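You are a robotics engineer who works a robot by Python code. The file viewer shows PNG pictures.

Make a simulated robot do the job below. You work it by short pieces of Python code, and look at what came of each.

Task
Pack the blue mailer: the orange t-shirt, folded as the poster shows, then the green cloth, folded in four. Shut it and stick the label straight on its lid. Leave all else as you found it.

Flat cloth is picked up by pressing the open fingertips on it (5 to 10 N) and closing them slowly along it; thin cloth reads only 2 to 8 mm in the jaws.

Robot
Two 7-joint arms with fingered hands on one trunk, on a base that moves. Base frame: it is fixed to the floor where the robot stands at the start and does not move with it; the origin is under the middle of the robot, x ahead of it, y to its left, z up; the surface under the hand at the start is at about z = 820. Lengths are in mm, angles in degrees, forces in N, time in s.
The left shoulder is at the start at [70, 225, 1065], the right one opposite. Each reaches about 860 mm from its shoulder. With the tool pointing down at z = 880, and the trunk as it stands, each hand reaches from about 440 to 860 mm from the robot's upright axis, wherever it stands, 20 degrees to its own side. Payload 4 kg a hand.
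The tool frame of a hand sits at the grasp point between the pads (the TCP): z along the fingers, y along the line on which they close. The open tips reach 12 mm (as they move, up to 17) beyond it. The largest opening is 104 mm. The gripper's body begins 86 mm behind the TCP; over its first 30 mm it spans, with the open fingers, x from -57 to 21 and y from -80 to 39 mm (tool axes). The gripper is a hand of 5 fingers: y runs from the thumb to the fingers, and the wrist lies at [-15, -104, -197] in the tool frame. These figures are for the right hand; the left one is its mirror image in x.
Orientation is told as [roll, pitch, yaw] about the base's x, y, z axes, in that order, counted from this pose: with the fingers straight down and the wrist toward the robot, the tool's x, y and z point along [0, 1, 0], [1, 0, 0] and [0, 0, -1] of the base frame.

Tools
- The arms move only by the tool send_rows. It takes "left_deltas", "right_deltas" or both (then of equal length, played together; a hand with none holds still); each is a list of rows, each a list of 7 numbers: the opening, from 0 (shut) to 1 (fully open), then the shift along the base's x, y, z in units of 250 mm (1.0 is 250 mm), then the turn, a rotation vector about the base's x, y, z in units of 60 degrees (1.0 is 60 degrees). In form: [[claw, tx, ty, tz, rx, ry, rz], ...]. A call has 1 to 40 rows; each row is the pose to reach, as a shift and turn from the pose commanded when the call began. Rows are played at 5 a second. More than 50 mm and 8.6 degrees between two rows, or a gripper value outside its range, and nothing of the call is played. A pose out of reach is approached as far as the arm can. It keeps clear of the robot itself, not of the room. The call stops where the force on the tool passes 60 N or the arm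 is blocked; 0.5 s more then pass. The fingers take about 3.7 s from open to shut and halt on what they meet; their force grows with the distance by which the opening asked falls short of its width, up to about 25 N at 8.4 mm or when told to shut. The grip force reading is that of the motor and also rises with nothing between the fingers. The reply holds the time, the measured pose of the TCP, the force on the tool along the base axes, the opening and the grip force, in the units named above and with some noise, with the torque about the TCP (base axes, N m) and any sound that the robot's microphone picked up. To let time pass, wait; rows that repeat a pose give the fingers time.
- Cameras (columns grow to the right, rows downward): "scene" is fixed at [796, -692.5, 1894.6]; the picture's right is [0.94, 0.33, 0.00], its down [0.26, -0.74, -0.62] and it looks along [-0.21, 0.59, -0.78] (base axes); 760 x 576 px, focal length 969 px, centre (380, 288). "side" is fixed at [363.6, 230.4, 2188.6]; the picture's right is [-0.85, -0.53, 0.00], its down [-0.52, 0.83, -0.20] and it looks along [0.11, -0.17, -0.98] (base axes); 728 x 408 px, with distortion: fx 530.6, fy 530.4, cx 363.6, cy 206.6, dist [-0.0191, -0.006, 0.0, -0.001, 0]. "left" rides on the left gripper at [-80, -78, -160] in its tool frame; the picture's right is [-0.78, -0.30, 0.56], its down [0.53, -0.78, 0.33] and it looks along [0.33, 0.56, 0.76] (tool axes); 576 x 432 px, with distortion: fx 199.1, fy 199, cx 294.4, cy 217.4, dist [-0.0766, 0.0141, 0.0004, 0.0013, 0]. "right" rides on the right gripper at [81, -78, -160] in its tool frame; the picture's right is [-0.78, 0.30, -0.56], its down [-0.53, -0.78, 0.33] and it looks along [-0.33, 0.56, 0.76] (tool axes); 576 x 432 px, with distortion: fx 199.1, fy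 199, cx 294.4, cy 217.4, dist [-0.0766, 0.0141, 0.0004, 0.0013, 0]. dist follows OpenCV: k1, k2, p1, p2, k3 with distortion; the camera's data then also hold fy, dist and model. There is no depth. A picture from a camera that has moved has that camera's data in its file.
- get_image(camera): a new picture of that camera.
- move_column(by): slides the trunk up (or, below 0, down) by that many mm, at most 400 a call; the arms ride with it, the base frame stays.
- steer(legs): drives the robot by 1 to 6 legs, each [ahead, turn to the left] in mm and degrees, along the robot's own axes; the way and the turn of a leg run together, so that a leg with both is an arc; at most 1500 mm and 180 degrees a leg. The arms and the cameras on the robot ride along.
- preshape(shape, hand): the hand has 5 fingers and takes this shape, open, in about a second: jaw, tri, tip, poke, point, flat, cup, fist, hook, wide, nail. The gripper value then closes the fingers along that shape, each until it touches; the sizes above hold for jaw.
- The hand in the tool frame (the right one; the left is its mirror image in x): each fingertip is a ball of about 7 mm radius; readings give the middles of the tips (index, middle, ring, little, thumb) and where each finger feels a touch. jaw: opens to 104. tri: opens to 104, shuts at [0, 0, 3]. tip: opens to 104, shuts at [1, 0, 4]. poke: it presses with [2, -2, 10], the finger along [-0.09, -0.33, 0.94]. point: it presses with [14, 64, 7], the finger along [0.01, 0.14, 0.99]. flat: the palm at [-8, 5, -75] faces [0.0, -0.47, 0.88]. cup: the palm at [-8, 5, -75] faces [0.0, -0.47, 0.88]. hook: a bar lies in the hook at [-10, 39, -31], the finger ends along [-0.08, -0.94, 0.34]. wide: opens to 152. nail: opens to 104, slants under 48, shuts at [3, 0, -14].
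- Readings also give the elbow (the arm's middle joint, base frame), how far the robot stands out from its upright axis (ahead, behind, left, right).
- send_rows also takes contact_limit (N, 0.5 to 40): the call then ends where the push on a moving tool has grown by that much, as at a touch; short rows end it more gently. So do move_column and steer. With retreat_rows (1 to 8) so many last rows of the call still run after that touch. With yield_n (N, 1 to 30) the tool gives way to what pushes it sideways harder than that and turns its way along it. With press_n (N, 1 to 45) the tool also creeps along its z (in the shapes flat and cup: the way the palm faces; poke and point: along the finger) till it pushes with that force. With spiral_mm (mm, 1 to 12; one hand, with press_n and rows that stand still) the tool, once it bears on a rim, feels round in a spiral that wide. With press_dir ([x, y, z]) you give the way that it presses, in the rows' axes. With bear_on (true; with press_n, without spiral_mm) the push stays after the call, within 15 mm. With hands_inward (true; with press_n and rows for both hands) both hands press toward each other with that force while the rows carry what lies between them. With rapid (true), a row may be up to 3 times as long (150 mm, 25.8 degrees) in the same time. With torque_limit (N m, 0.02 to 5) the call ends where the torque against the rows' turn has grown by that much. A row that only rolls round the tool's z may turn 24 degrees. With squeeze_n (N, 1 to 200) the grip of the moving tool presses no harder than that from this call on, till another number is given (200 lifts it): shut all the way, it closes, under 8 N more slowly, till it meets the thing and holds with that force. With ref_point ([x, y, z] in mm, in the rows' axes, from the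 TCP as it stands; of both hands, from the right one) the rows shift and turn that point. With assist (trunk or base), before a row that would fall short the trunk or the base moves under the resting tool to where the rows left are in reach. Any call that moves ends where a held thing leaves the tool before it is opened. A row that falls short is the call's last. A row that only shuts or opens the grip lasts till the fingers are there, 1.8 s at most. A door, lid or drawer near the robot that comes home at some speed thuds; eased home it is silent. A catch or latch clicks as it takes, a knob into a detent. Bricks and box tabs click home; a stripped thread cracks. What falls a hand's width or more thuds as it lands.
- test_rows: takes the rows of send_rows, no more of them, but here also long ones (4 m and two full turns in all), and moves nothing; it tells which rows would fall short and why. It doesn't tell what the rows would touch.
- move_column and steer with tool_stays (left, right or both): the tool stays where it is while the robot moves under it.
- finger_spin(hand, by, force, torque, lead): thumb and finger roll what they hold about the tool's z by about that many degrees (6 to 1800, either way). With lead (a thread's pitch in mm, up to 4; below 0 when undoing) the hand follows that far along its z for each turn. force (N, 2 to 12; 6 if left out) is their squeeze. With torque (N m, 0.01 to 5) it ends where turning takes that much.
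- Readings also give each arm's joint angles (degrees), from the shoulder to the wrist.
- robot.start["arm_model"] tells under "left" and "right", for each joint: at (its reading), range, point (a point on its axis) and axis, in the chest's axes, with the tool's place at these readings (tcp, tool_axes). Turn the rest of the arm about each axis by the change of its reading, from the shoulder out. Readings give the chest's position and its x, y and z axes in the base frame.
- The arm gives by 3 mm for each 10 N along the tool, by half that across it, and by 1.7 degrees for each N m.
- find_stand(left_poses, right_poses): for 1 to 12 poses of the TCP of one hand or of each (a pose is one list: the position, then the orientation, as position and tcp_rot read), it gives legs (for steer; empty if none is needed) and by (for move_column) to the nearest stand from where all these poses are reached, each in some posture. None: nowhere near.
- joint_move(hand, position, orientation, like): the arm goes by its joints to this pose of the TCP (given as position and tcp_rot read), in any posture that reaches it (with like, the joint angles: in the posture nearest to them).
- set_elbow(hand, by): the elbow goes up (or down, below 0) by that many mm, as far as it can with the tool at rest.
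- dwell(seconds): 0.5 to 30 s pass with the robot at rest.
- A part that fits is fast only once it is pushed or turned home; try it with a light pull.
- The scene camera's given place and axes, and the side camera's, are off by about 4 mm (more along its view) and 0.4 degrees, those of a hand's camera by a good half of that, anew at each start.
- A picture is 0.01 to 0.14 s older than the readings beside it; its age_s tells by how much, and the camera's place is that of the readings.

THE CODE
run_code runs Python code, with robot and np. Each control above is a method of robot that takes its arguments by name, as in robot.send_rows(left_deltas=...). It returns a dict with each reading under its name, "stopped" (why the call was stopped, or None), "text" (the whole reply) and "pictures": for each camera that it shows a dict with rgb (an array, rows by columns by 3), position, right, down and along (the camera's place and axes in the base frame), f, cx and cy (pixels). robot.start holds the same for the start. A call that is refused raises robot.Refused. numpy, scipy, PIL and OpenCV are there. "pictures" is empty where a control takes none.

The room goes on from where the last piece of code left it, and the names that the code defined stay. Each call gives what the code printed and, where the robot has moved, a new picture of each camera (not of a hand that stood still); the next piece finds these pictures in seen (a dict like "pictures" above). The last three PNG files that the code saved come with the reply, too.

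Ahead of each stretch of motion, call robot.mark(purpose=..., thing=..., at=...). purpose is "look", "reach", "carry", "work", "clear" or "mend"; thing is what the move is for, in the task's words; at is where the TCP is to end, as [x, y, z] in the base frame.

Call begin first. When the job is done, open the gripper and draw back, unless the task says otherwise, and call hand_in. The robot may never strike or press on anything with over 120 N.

Request:
begin()

```text
The code runs in /workdir/runs/start0.
t: 0.0
left_position: [430.2, 342.4, 978.2]
left_tcp_rot: [0.0, 0.0, 0.0]
left_contact_force: [0.0, 0.0, 0.0]
left_ft_torque: [0.0, 0.0, 0.0]
left_gripper_width: 103.7
left_grip_force: 0.0
left_shape: jaw
left_fingertips: [[-6.0, 58.0, 2.7], [11.3, 59.1, 3.9], [26.5, 59.9, 0.0], [43.0, 57.1, -19.1], [-0.7, -58.7, 2.0]]
left_joint angles: [38.1, 73.3, -6.2, 129.8, 73.9, -96.7, 39.9]
left_elbow: [145.0, 541.0, 1001.0]
right_position: [548.6, -41.4, 1039.7]
right_tcp_rot: [0.0, 0.0, 0.0]
right_contact_force: [0.0, 0.0, 0.0]
right_ft_torque: [0.0, 0.0, 0.0]
right_gripper_width: 103.7
right_grip_force: 0.0
right_shape: jaw
right_fingertips: [[5.7, 58.3, 3.2], [-11.3, 58.9, 4.1], [-28.0, 59.6, 0.3], [-43.7, 57.7, -18.7], [0.2, -59.4, 2.9]]
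right_joint angles: [97.9, 22.5, -68.7, 99.3, -115.5, 102.4, -111.1]
right_elbow: [378.0, -334.0, 1115.0]
trunk travel left (down, up): [-560.0, 380.0]
robot x, y, heading: [0.6, 1.4, 0.2]
stands out: [620.0, 270.0, 620.0, 400.0]
chest position: [0.2, 0.1, 1064.7]
chest axes: [[1.0, -0.0001, -0.0002], [0.0001, 1.0, -0.0001], [0.0002, 0.0001, 1.0]]
at 0 s; pictures: scene, right, left, side
```

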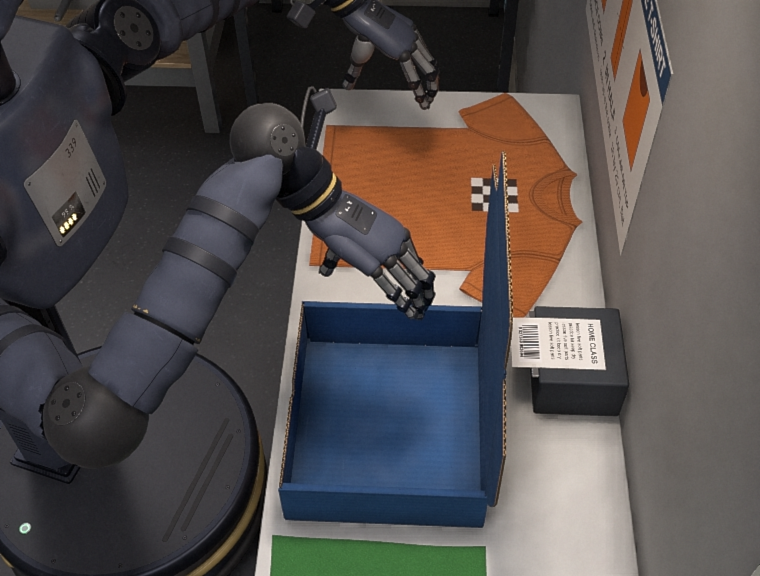

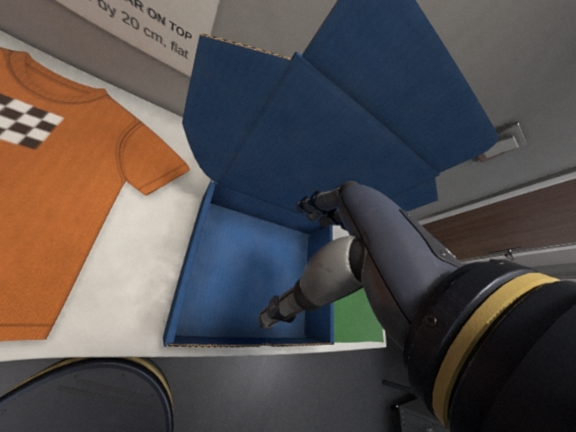

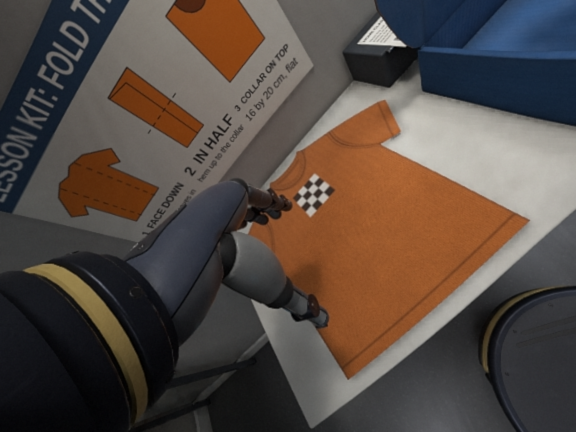

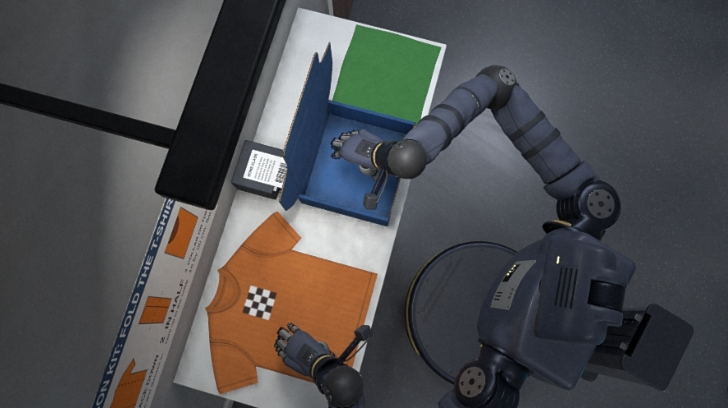

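```python
import cv2, numpy as np, json
from PIL import Image
print(robot.start.keys())
P=robot.start['pictures']
for k,v in P.items():
    print(k,{a:(b if a!='rgb' else b.shape) for a,b in v.items()})
def save(name,img,s=2,box=None):
    if box is not None:
        img=img[box[1]:box[3],box[0]:box[2]]
    im=cv2.resize(img,None,fx=s,fy=s,interpolation=cv2.INTER_CUBIC)
    Image.fromarray(im).save(name)
save('a.png',P['left']['rgb'],3)
save('b.png',P['side']['rgb'],2.5)
save('c.png',P['scene']['rgb'],2)
print(robot.start['arm_model'])
print([m for m in dir(robot) if not m.startswith('_')])
```

```text
dict_keys(['stopped', 'text', 't', 'left_position', 'left_tcp_rot', 'left_contact_force', 'left_ft_torque', 'left_gripper_width', 'left_grip_force', 'left_shape', 'left_fingertips', 'left_joint angles', 'left_elbow', 'right_position', 'right_tcp_rot', 'right_contact_force', 'right_ft_torque', 'right_gripper_width', 'right_grip_force', 'right_shape', 'right_fingertips', 'right_joint angles', 'right_elbow', 'trunk travel left (down, up)', 'robot x, y, heading', 'stands out', 'chest position', 'chest axes', 'pictures', 'arm_model'])
scene {'position': array([ 796. , -692.5, 1894.6]), 'right': array([0.9439, 0.3304, 0.    ]), 'down': array([ 0.2589, -0.7397, -0.6212]), 'along': array([-0.2052,  0.5863, -0.7837]), 'f': 968.9, 'cx': 380.0, 'cy': 288.0, 'age_s': 0.088, 'rgb': (576, 760, 3)}
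right {'position': array([ 470.9,   38.7, 1199.6]), 'right': array([ 0.2962, -0.7754,  0.5577]), 'down': array([-0.7765, -0.5354, -0.332 ]), 'along': array([ 0.556 , -0.3347, -0.7608]), 'f': 199.1, 'cx': 294.4, 'cy': 217.4, 'fy': 199.0, 'dist': array([-0.0766,  0.0141,  0.0004,  0.0013,  0.    ]), 'model': 'radial', 'age_s': 0.025, 'rgb': (432, 576, 3)}
left {'position': array([ 352.1,  261.7, 1137.4]), 'right': array([-0.2949, -0.7768, -0.5564]), 'down': array([-0.7771,  0.5339, -0.3335]), 'along': array([ 0.5561,  0.334 , -0.761 ]), 'f': 199.1, 'cx': 294.4, 'cy': 217.4, 'fy': 199.0, 'dist': array([-0.0766,  0.0141,  0.0004,  0.0013,  0.    ]), 'model': 'radial', 'age_s': 0.03, 'rgb': (432, 576, 3)}
side {'position': array([ 363.6,  230.4, 2188.6]), 'right': array([-0.848, -0.53 ,  0.   ]), 'down': array([-0.5189,  0.8302, -0.2038]), 'along': array([ 0.108 , -0.1728, -0.979 ]), 'f': 530.6, 'cx': 363.6, 'cy': 206.6, 'fy': 530.4, 'dist': array([-0.0191, -0.006 ,  0.    , -0.001 ,  0.    ]), 'model': 'radial', 'age_s': 0.074, 'rgb': (408, 728, 3)}
{'left': {'at': [38.08, 73.35, -6.25, 129.82, 73.89, -96.74, 39.94], 'range': [[-66.0, 170.0], [-23.0, 147.0], [-147.0, 147.0], [2.0, 144.0], [-164.0, 164.0], [-115.0, 115.0], [-172.0, 172.0]], 'point': [[69.8, 154.9, 0.1], [69.8, 224.9, 0.1], [87.3, 319.7, -22.2], [145.1, 540.4, -63.6], [211.9, 491.5, -5.5], [325.2, 357.1, 110.9], [358.3, 357.1, 67.0]], 'axis': [[0.0, -1.0, -0.0001], [0.787, -0.0001, 0.6169], [-0.1768, -0.9581, 0.2254], [0.5019, -0.2847, -0.8167], [-0.5371, 0.6375, -0.5523], [-0.512, -0.7668, -0.3871], [-0.6026, -0.0005, 0.798]], 'slides': [False, False, False, False, False, False, False], 'tcp': [429.8, 342.2, -86.2], 'tool_axes': [[-0.0004, 1.0, 0.0003], [1.0, 0.0004, 0.001], [0.001, 0.0003, -1.0]]}, 'right':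 {'at': [97.86, 22.53, -68.71, 99.35, -115.51, 102.39, -111.08], 'range': [[-66.0, 170.0], [-23.0, 147.0], [-147.0, 147.0], [2.0, 144.0], [-164.0, 164.0], [-115.0, 115.0], [-172.0, 172.0]], 'point': [[69.8, -155.1, 0.1], [69.8, -225.1, 0.0], [160.4, -263.1, 12.6], [377.9, -334.4, 50.0], [411.9, -248.7, 91.8], [443.8, -56.6, 172.4], [476.9, -56.6, 128.5]], 'axis': [[0.0, -1.0, -0.0001], [0.137, 0.0001, -0.9906], [0.915, -0.3831, 0.1265], [-0.2654, -0.3356, 0.9038], [0.1512, 0.9114, 0.3828], [-0.745, 0.3596, -0.5618], [0.6021, -0.0001, -0.7984]], 'slides': [False, False, False, False, False, False, False], 'tcp': [548.3, -41.6, -24.8], 'tool_axes': [[0.0, 1.0, -0.0001], [1.0, 0.0, 0.0004], [0.0004, -0.0001, -1.0]]}}
['Refused', 'start']
at 0 s; pictures: a.png, b.png, c.png
```

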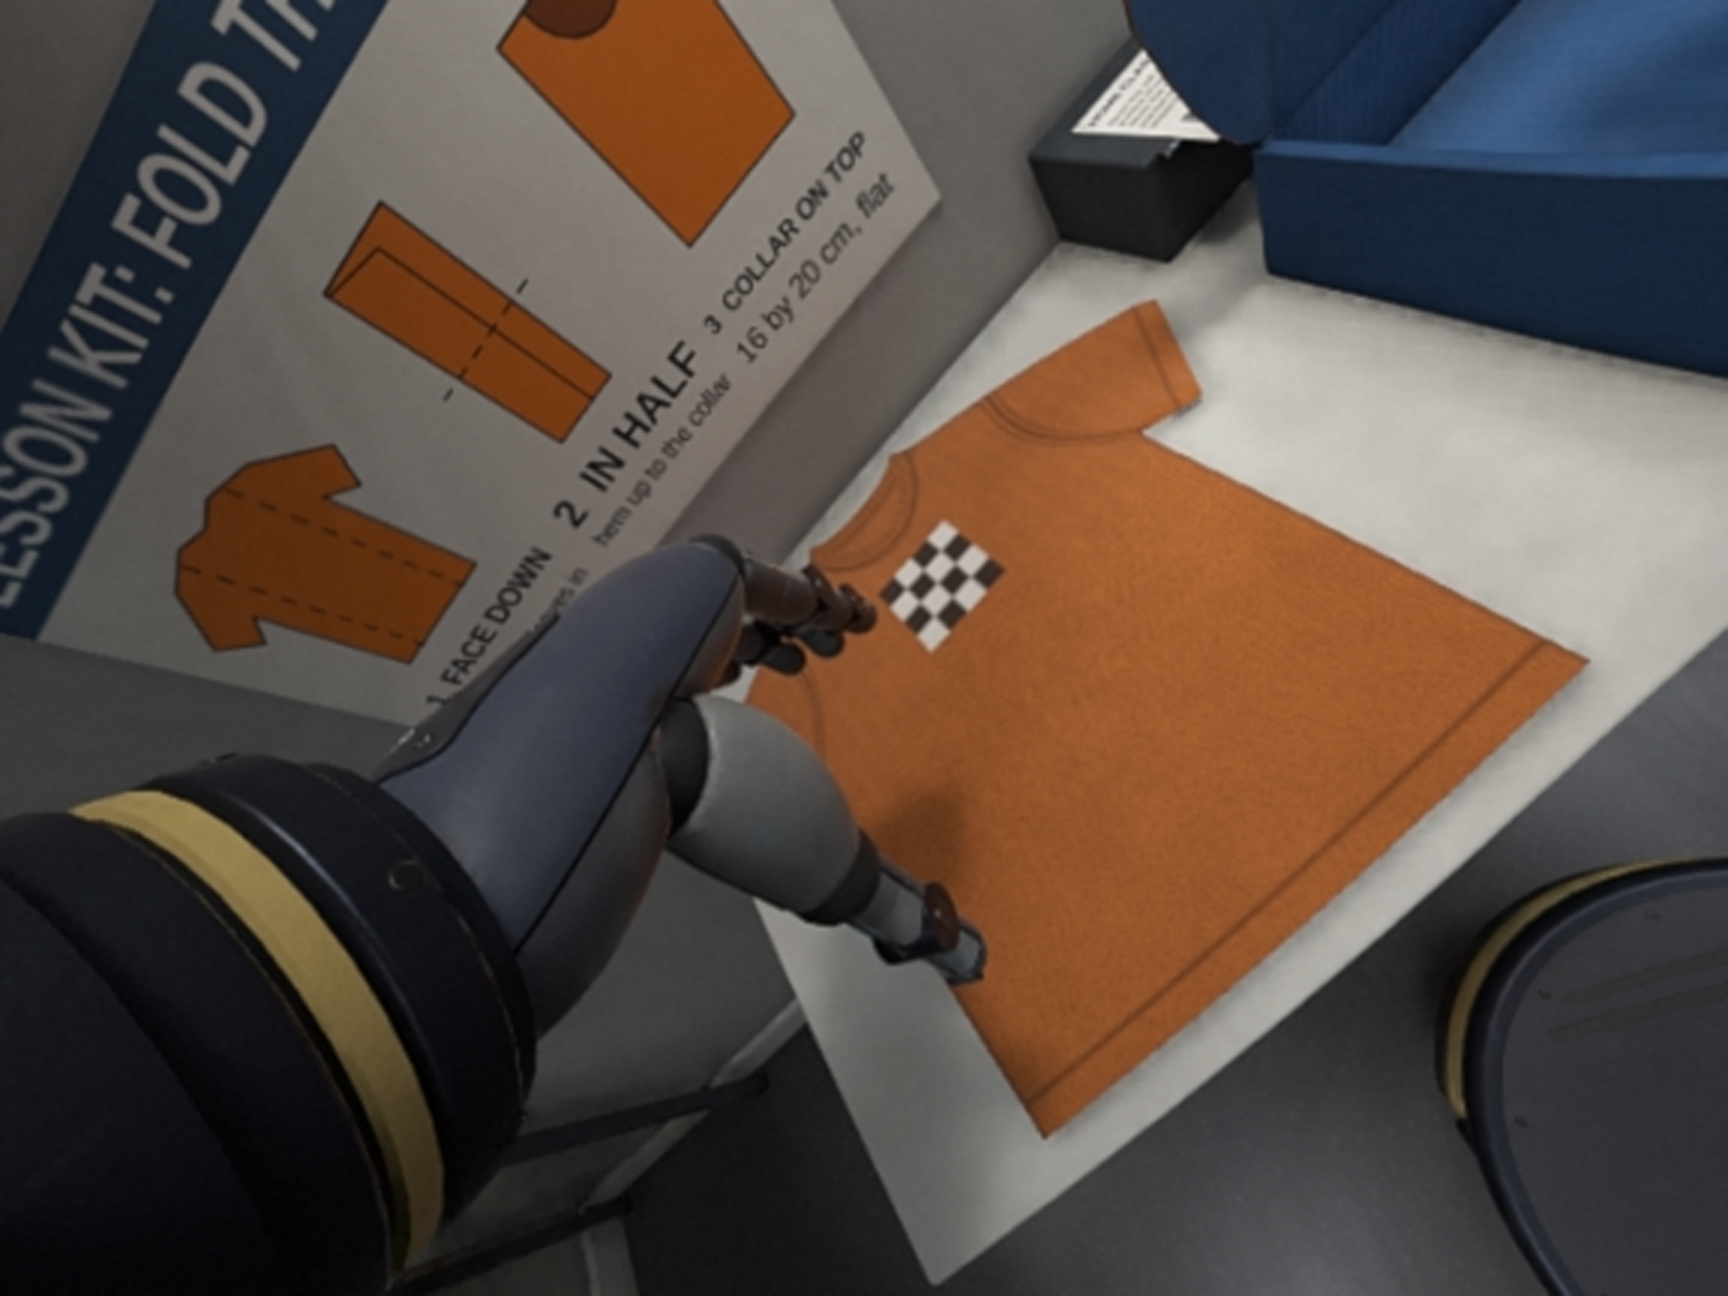

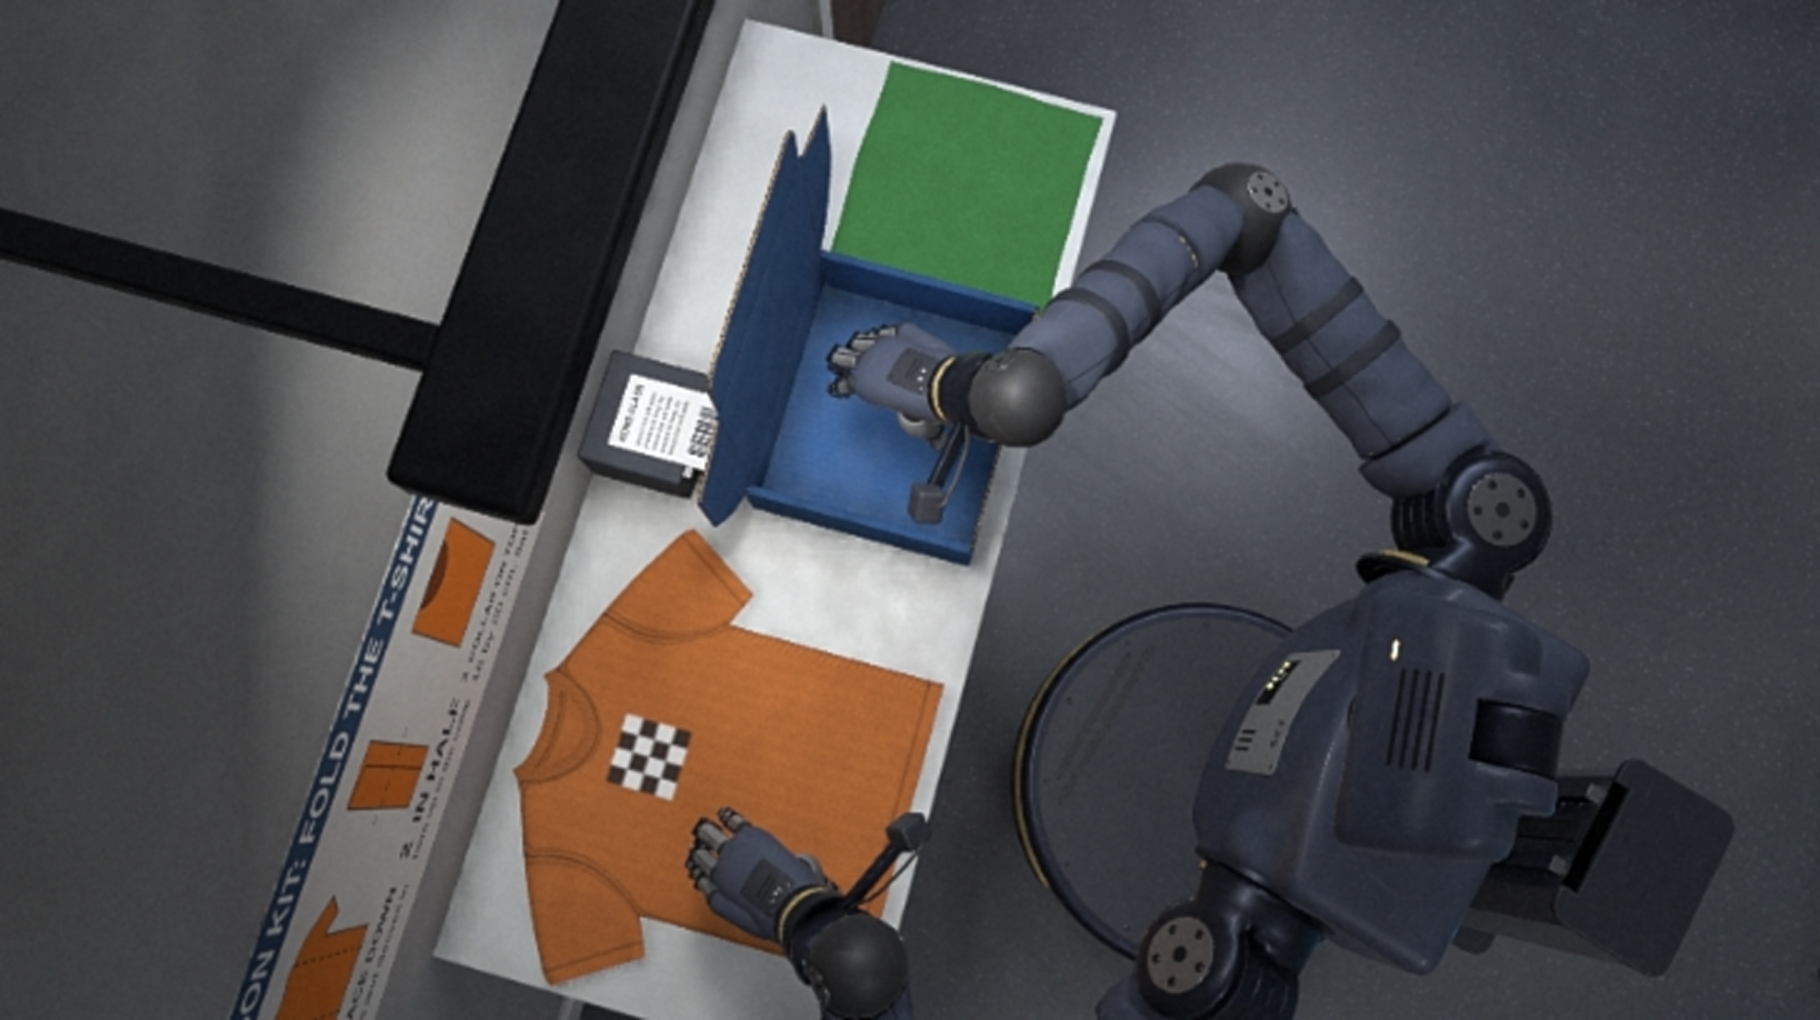

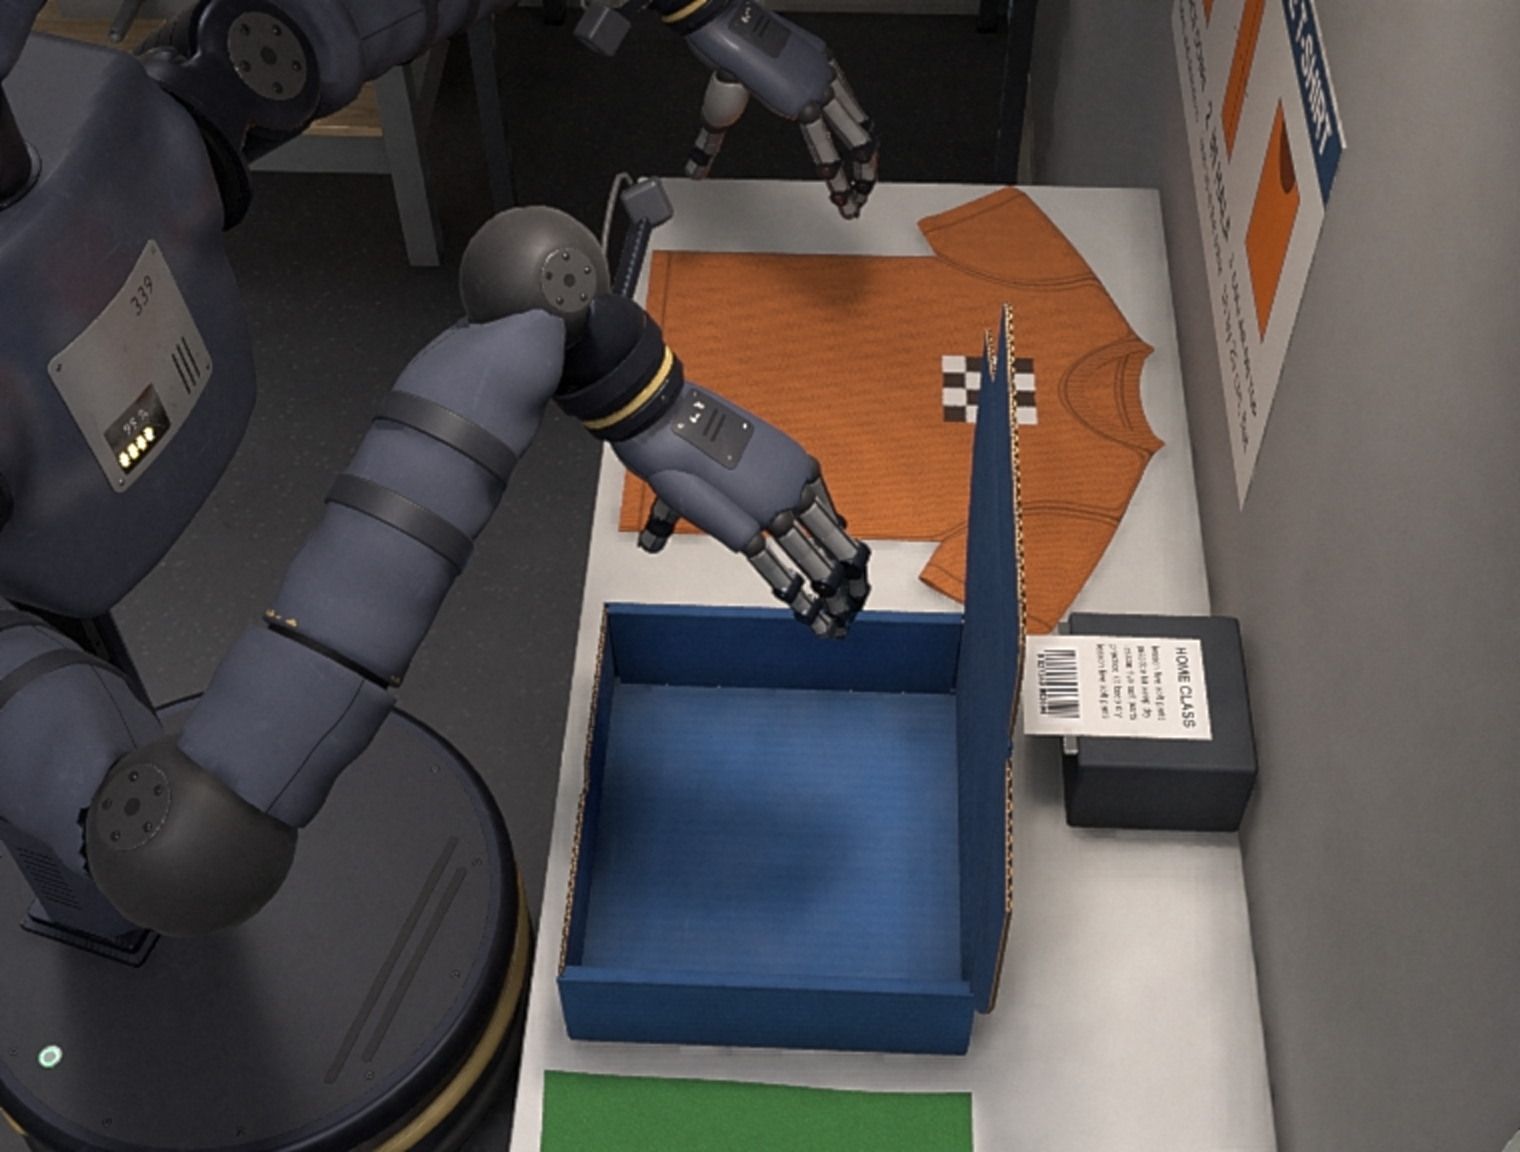

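```python
from scipy.spatial.transform import Rotation as Rot
def K(c):
    return np.array([[c['f'],0,c['cx']],[0,c.get('fy',c['f']),c['cy']],[0,0,1.]])
def D(c):
    return np.array(c.get('dist',np.zeros(5)),float)
def RM(c):
    return np.array([c['right'],c['down'],c['along']],float)
def proj(c,X):
    X=np.atleast_2d(np.array(X,float))
    Y=(X-c['position'])@RM(c).T
    x=Y[:,0]/Y[:,2]; y=Y[:,1]/Y[:,2]
    k1,k2,p1,p2,k3=D(c); r2=x*x+y*y
    f=1+k1*r2+k2*r2**2+k3*r2**3
    xd=x*f+2*p1*x*y+p2*(r2+2*x*x); yd=y*f+p1*(r2+2*y*y)+2*p2*x*y
    uv=np.stack([c['f']*xd+c['cx'],c.get('fy',c['f'])*yd+c['cy']],1)
    uv[Y[:,2]<=1]=-1e4
    return uv
def ray(c,uv):
    uv=np.array(uv,float).reshape(-1,1,2)
    n=cv2.undistortPointsIter(uv,K(c),D(c),None,None,(cv2.TERM_CRITERIA_COUNT,100,0)).reshape(-1,2)
    d=np.c_[n,np.ones(len(n))]@RM(c)
    return d/np.linalg.norm(d,axis=1)[:,None]
def onz(c,uv,z=820):
    d=ray(c,uv); t=(z-c['position'][2])/d[:,2]
    return c['position']+d*t[:,None]
def tri(*obs):
    A=np.zeros((3,3));b=np.zeros(3);L=[]
    for c,uv in obs:
        d=ray(c,uv)[0];M=np.eye(3)-np.outer(d,d);A+=M;b+=M@c['position'];L.append((M,c['position']))
    X=np.linalg.solve(A,b)
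    return X,[round(float(np.linalg.norm(M@(X-p))),1) for M,p in L]
S,C,Lc,Rc=P['side'],P['scene'],P['left'],P['right']
np.set_printoptions(precision=1,suppress=True,linewidth=150)
# table corners
print('table side',onz(S,np.array([[747,20],[1116,111],[436,955]])/2.5))
print('table scene',onz(C,np.array([[1158,189],[640,178],[510,1150],[1277,1150]])/2))
print('table left',onz(Lc,np.array([[935,1285],[1728,635]])/3))
print('far-left corner',tri((S,np.array([436,955])/2.5),(C,np.array([1158,189])/2)))
print('hem R',tri((S,np.array([943,685])/2.5),(C,np.array([619,530])/2),(Lc,np.array([1588,661])/3)))
print('hem L',tri((C,np.array([653,251])/2),(Lc,np.array([1045,1138])/3)))
print('collar R',tri((S,np.array([547,674])/2.5),(C,np.array([1165,443])/2),(Lc,np.array([890,458])/3)))
print('collar L',tri((S,np.array([514,771])/2.5),(C,np.array([1154,349])/2),(Lc,np.array([812,549])/3)))
```

```text
table side [[ 980.2 -406.1  820. ]
 [ 564.2 -531.7  820. ]
 [ 676.3  612.9  820. ]]
table scene [[ 693.3  613.8  820. ]
 [ 277.1  483.1  820. ]
 [ 518.1 -332.1  820. ]
 [ 932.9 -186.9  820. ]]
table left [[256.  494.1 820. ]
 [375.6  85.5 820. ]]
far-left corner (array([685.7, 618.2, 812.1]), [7.8, 7.8])
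hem R (array([393.8, 120.4, 812.7]), [2.5, 8.7, 6.2])
hem L (array([301.6, 429.5, 789.7]), [6.3, 6.3])
collar R (array([751.5, 333. , 813. ]), [8.6, 8.0, 2.9])
collar L (array([723.1, 430.4, 812.3]), [7.5, 7.1, 1.9])
at 0 s; pictures: none, as the robot has not moved
```

```python
TH=np.radians(17.0)
eu=np.array([np.cos(TH),np.sin(TH),0]);ev=np.array([-np.sin(TH),np.cos(TH),0]);ez=np.array([0,0,1.])
RT=np.array([eu,ev,ez]).T
def W(u,v=None,z=None):
    p=np.array(u if v is None else [u,v,z],float)
    return p@RT.T
def T(X): return np.array(X,float)@RT
def ortho(c,z=820,ur=(350,870),vr=(-700,430),s=1.5,grid=True,step=50):
    us=np.arange(ur[1],ur[0],-1/s);vs=np.arange(vr[1],vr[0],-1/s)
    U,V=np.meshgrid(us,vs,indexing='ij')
    X=W(np.stack([U.ravel(),V.ravel(),np.full(U.size,z)],1))
    uv=proj(c,X).astype(np.float32)
    im=cv2.remap(c['rgb'],uv[:,0].reshape(U.shape),uv[:,1].reshape(U.shape),cv2.INTER_CUBIC)
    im=np.ascontiguousarray(im)
    if grid:
        ov=im.copy()
        for u in range(int(np.ceil(ur[0]/step))*step,int(ur[1]),step):
            r=int(round((ur[1]-u)*s));cv2.line(ov,(0,r),(im.shape[1],r),(0,255,255),1)
        for v in range(int(np.ceil(vr[0]/step))*step,int(vr[1]),step):
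            q=int(round((vr[1]-v)*s));cv2.line(ov,(q,0),(q,im.shape[0]),(0,255,255),1)
        im=cv2.addWeighted(im,0.7,ov,0.3,0)
        for u in range(int(np.ceil(ur[0]/step))*step,int(ur[1]),step):
            cv2.putText(im,str(u),(2,int((ur[1]-u)*s)-2),0,0.45,(255,255,0),1)
        for v in range(int(np.ceil(vr[0]/step))*step,int(vr[1]),step):
            cv2.putText(im,str(v),(int((vr[1]-v)*s)+2,12),0,0.45,(255,255,0),1)
    return im
Image.fromarray(np.vstack([ortho(S),ortho(C)])).save('a.png')
Image.fromarray(np.vstack([ortho(Lc),ortho(Rc)])).save('b.png')
save('c.png',Rc['rgb'],3)
```

```text
at 0 s; pictures: a.png, b.png, c.png
```

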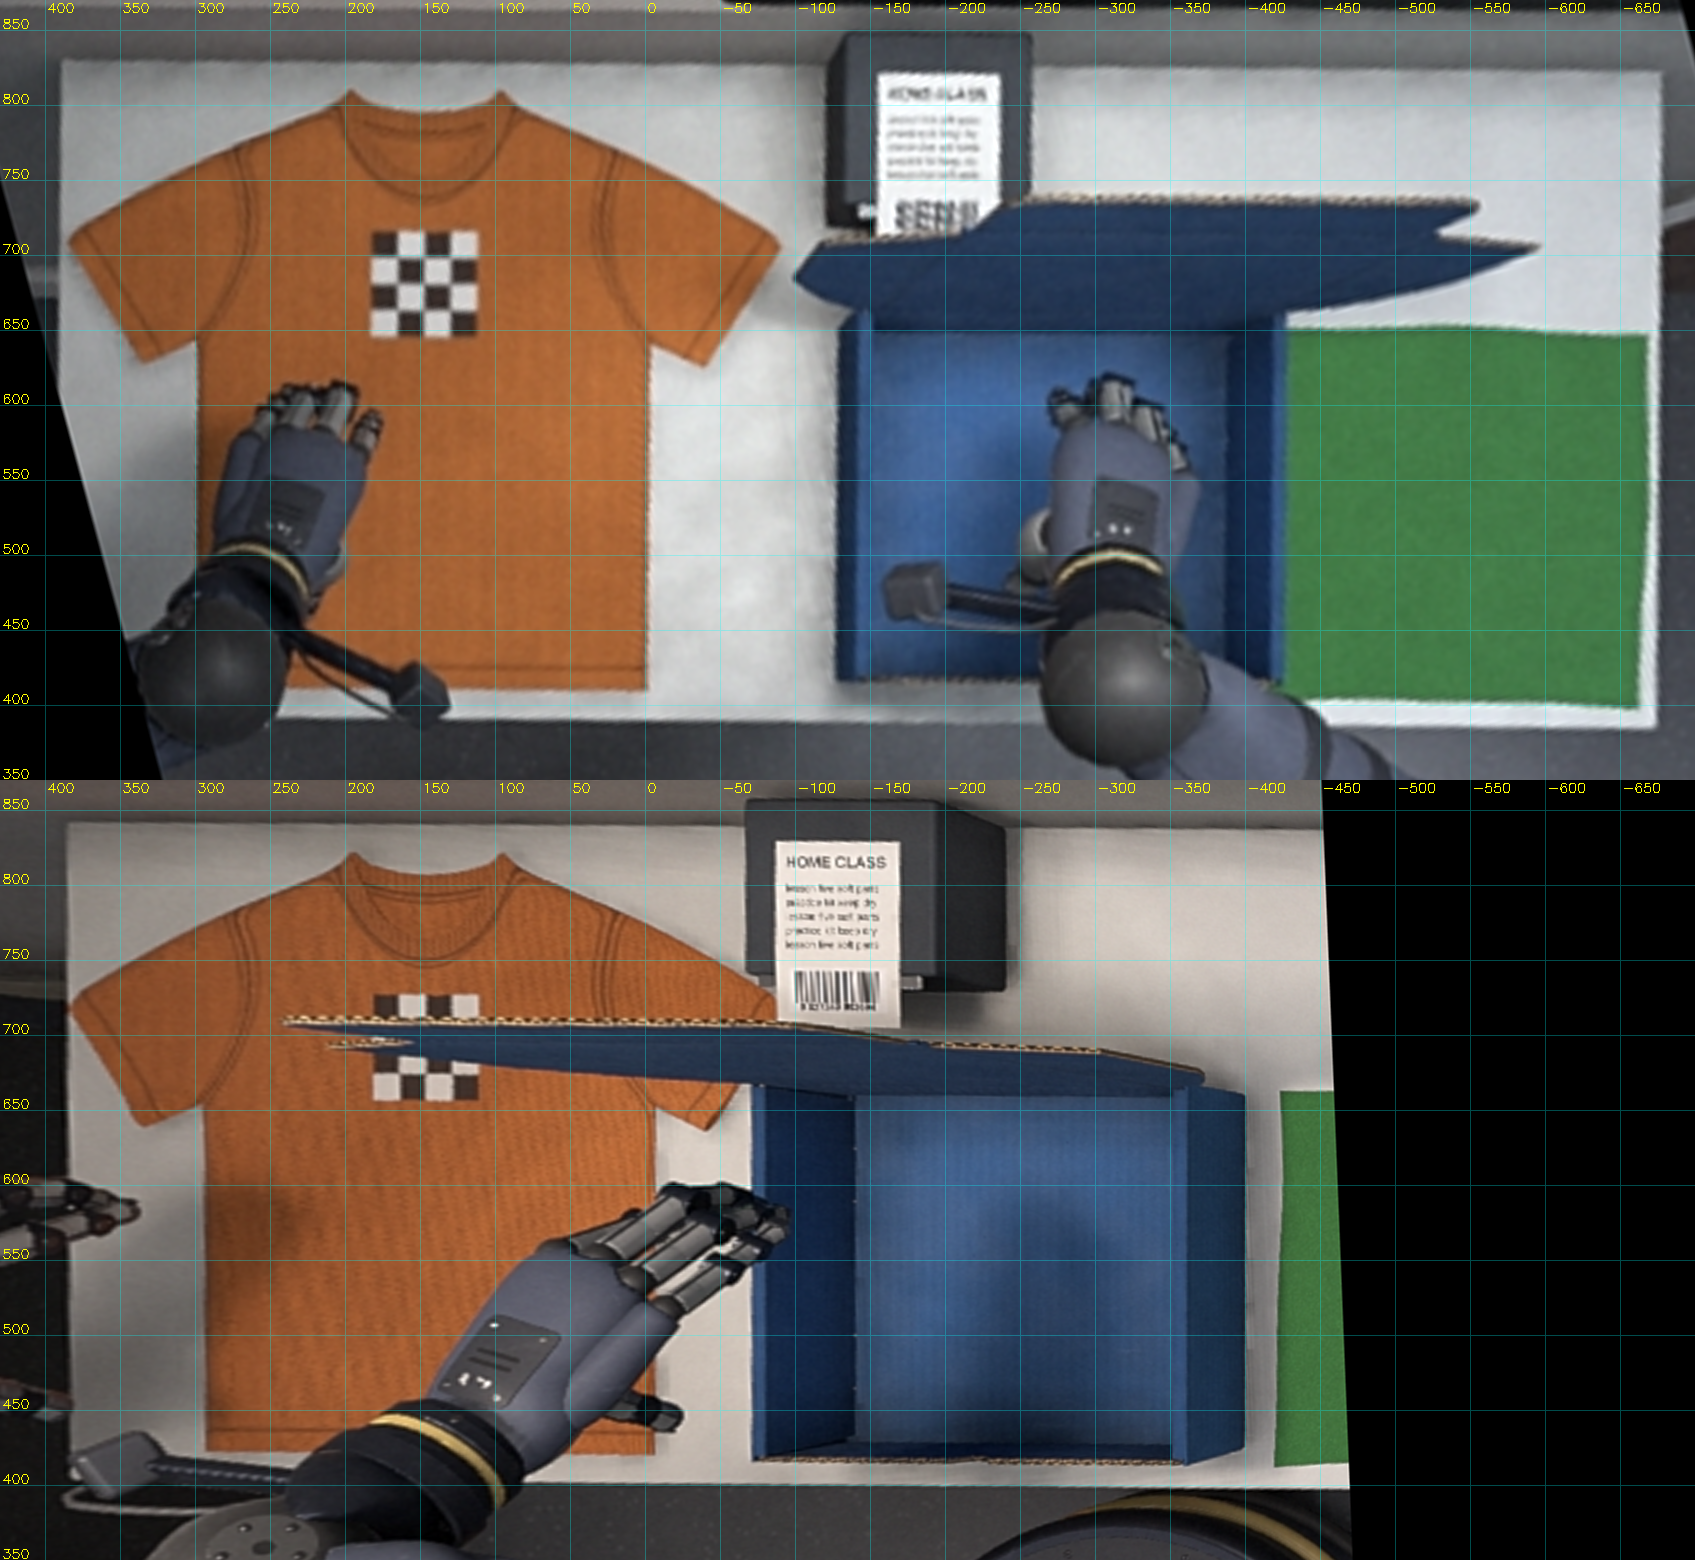

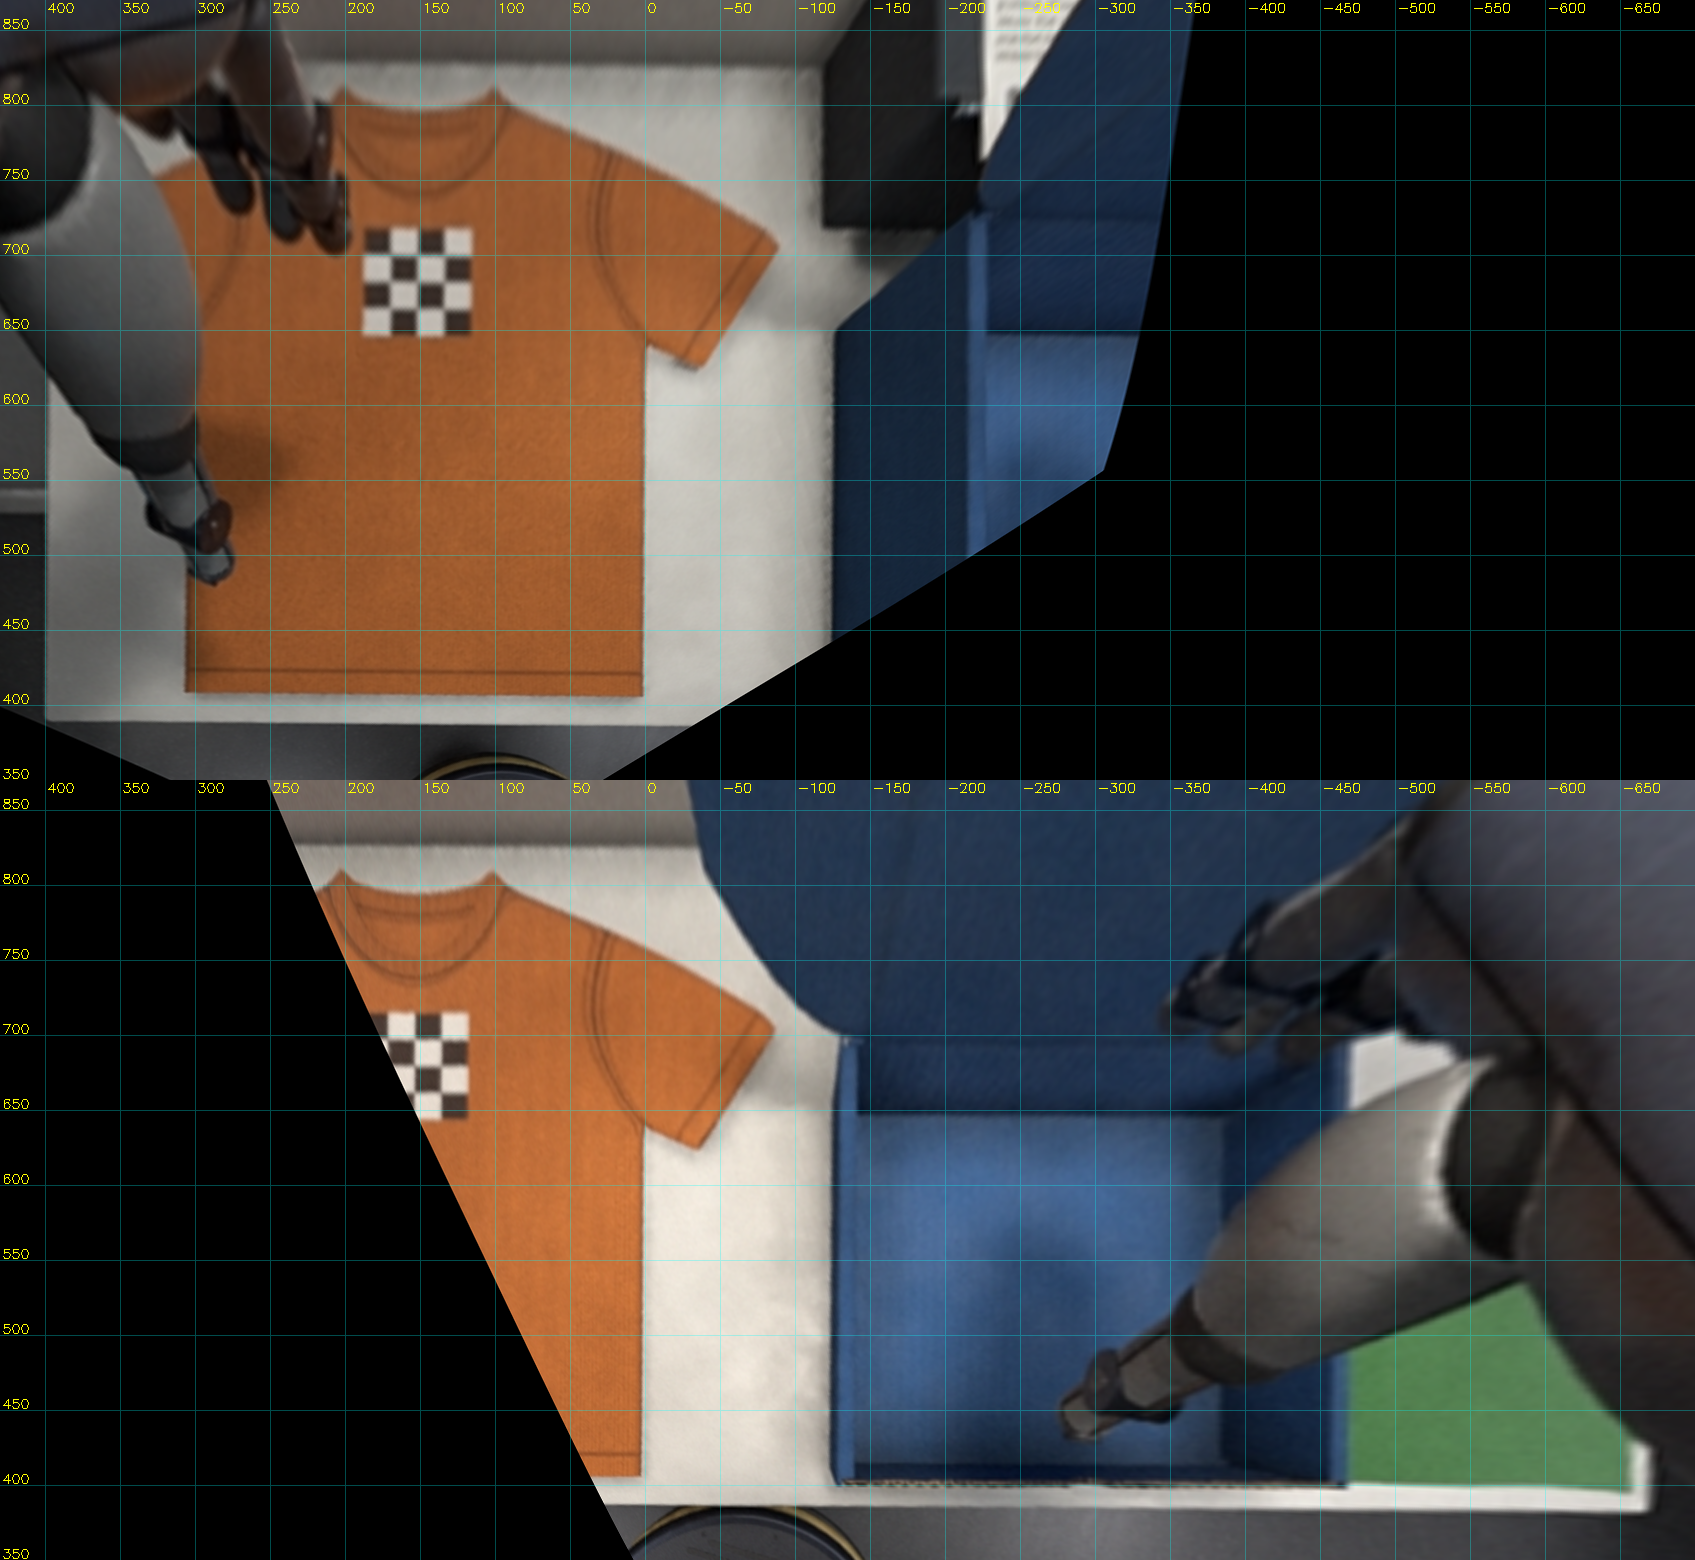

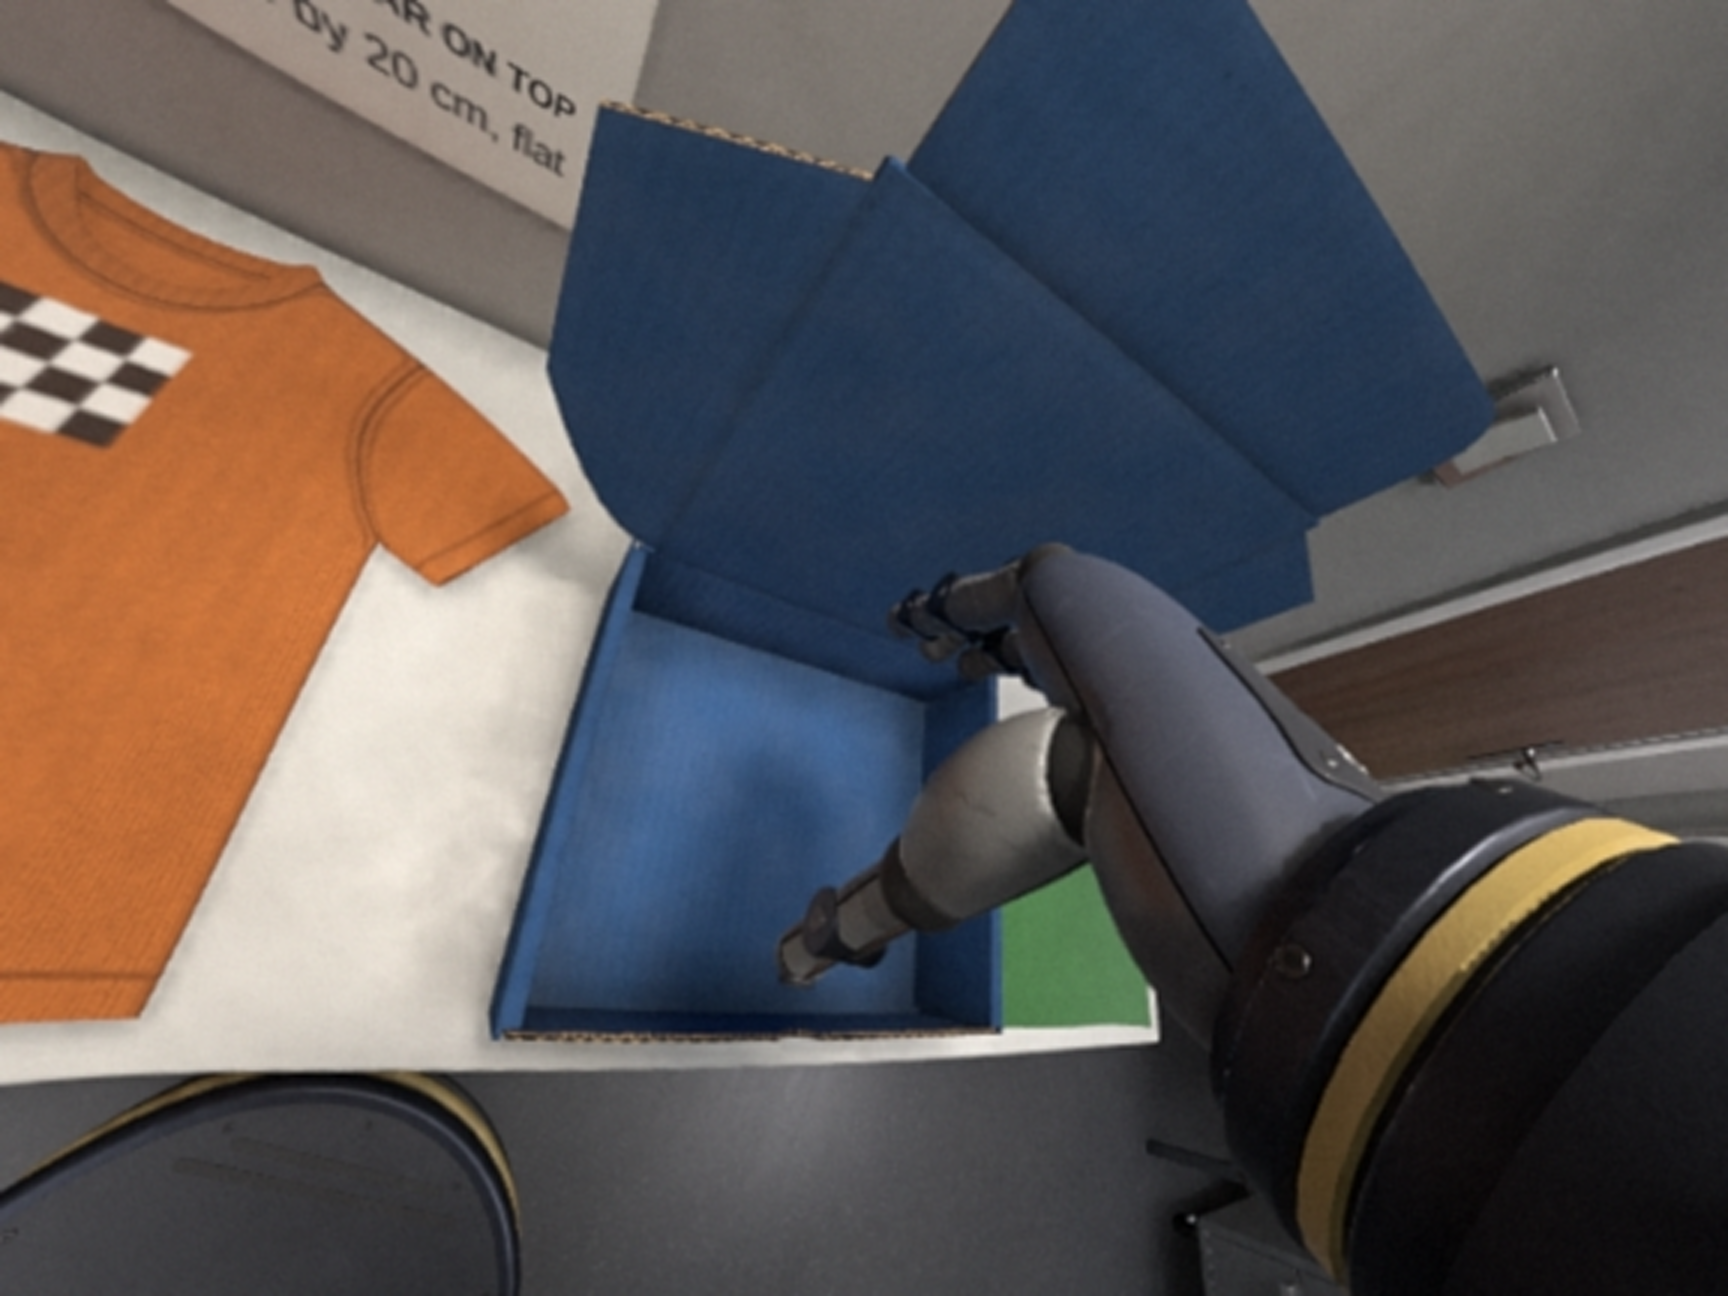

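```python
def wallview(c,u=830,vr=(-150,550),zr=(820,1350),s=1.6):
    zs=np.arange(zr[1],zr[0],-1/s);vs=np.arange(vr[1],vr[0],-1/s)
    Z,V=np.meshgrid(zs,vs,indexing='ij')
    X=W(np.stack([np.full(Z.size,u),V.ravel(),Z.ravel()],1))
    uv=proj(c,X).astype(np.float32)
    return cv2.remap(c['rgb'],uv[:,0].reshape(Z.shape),uv[:,1].reshape(Z.shape),cv2.INTER_CUBIC)
def avg(cam,n=6):
    ims=[robot.get_image(camera=cam)['pictures'][cam] for i in range(n)]
    c=dict(ims[-1]); c['rgb']=np.mean([i['rgb'].astype(float) for i in ims],0).round().astype(np.uint8)
    return c
Lc=avg('left');S=avg('side');C=avg('scene');Rc=avg('right')
S0,C0,L0,R0=S,C,Lc,Rc
Image.fromarray(wallview(Lc,s=2.2)).save('a.png')
Image.fromarray(wallview(S,u=845,s=2.2)).save('b.png')
```

```text
at 0 s; pictures: a.png, b.png
```

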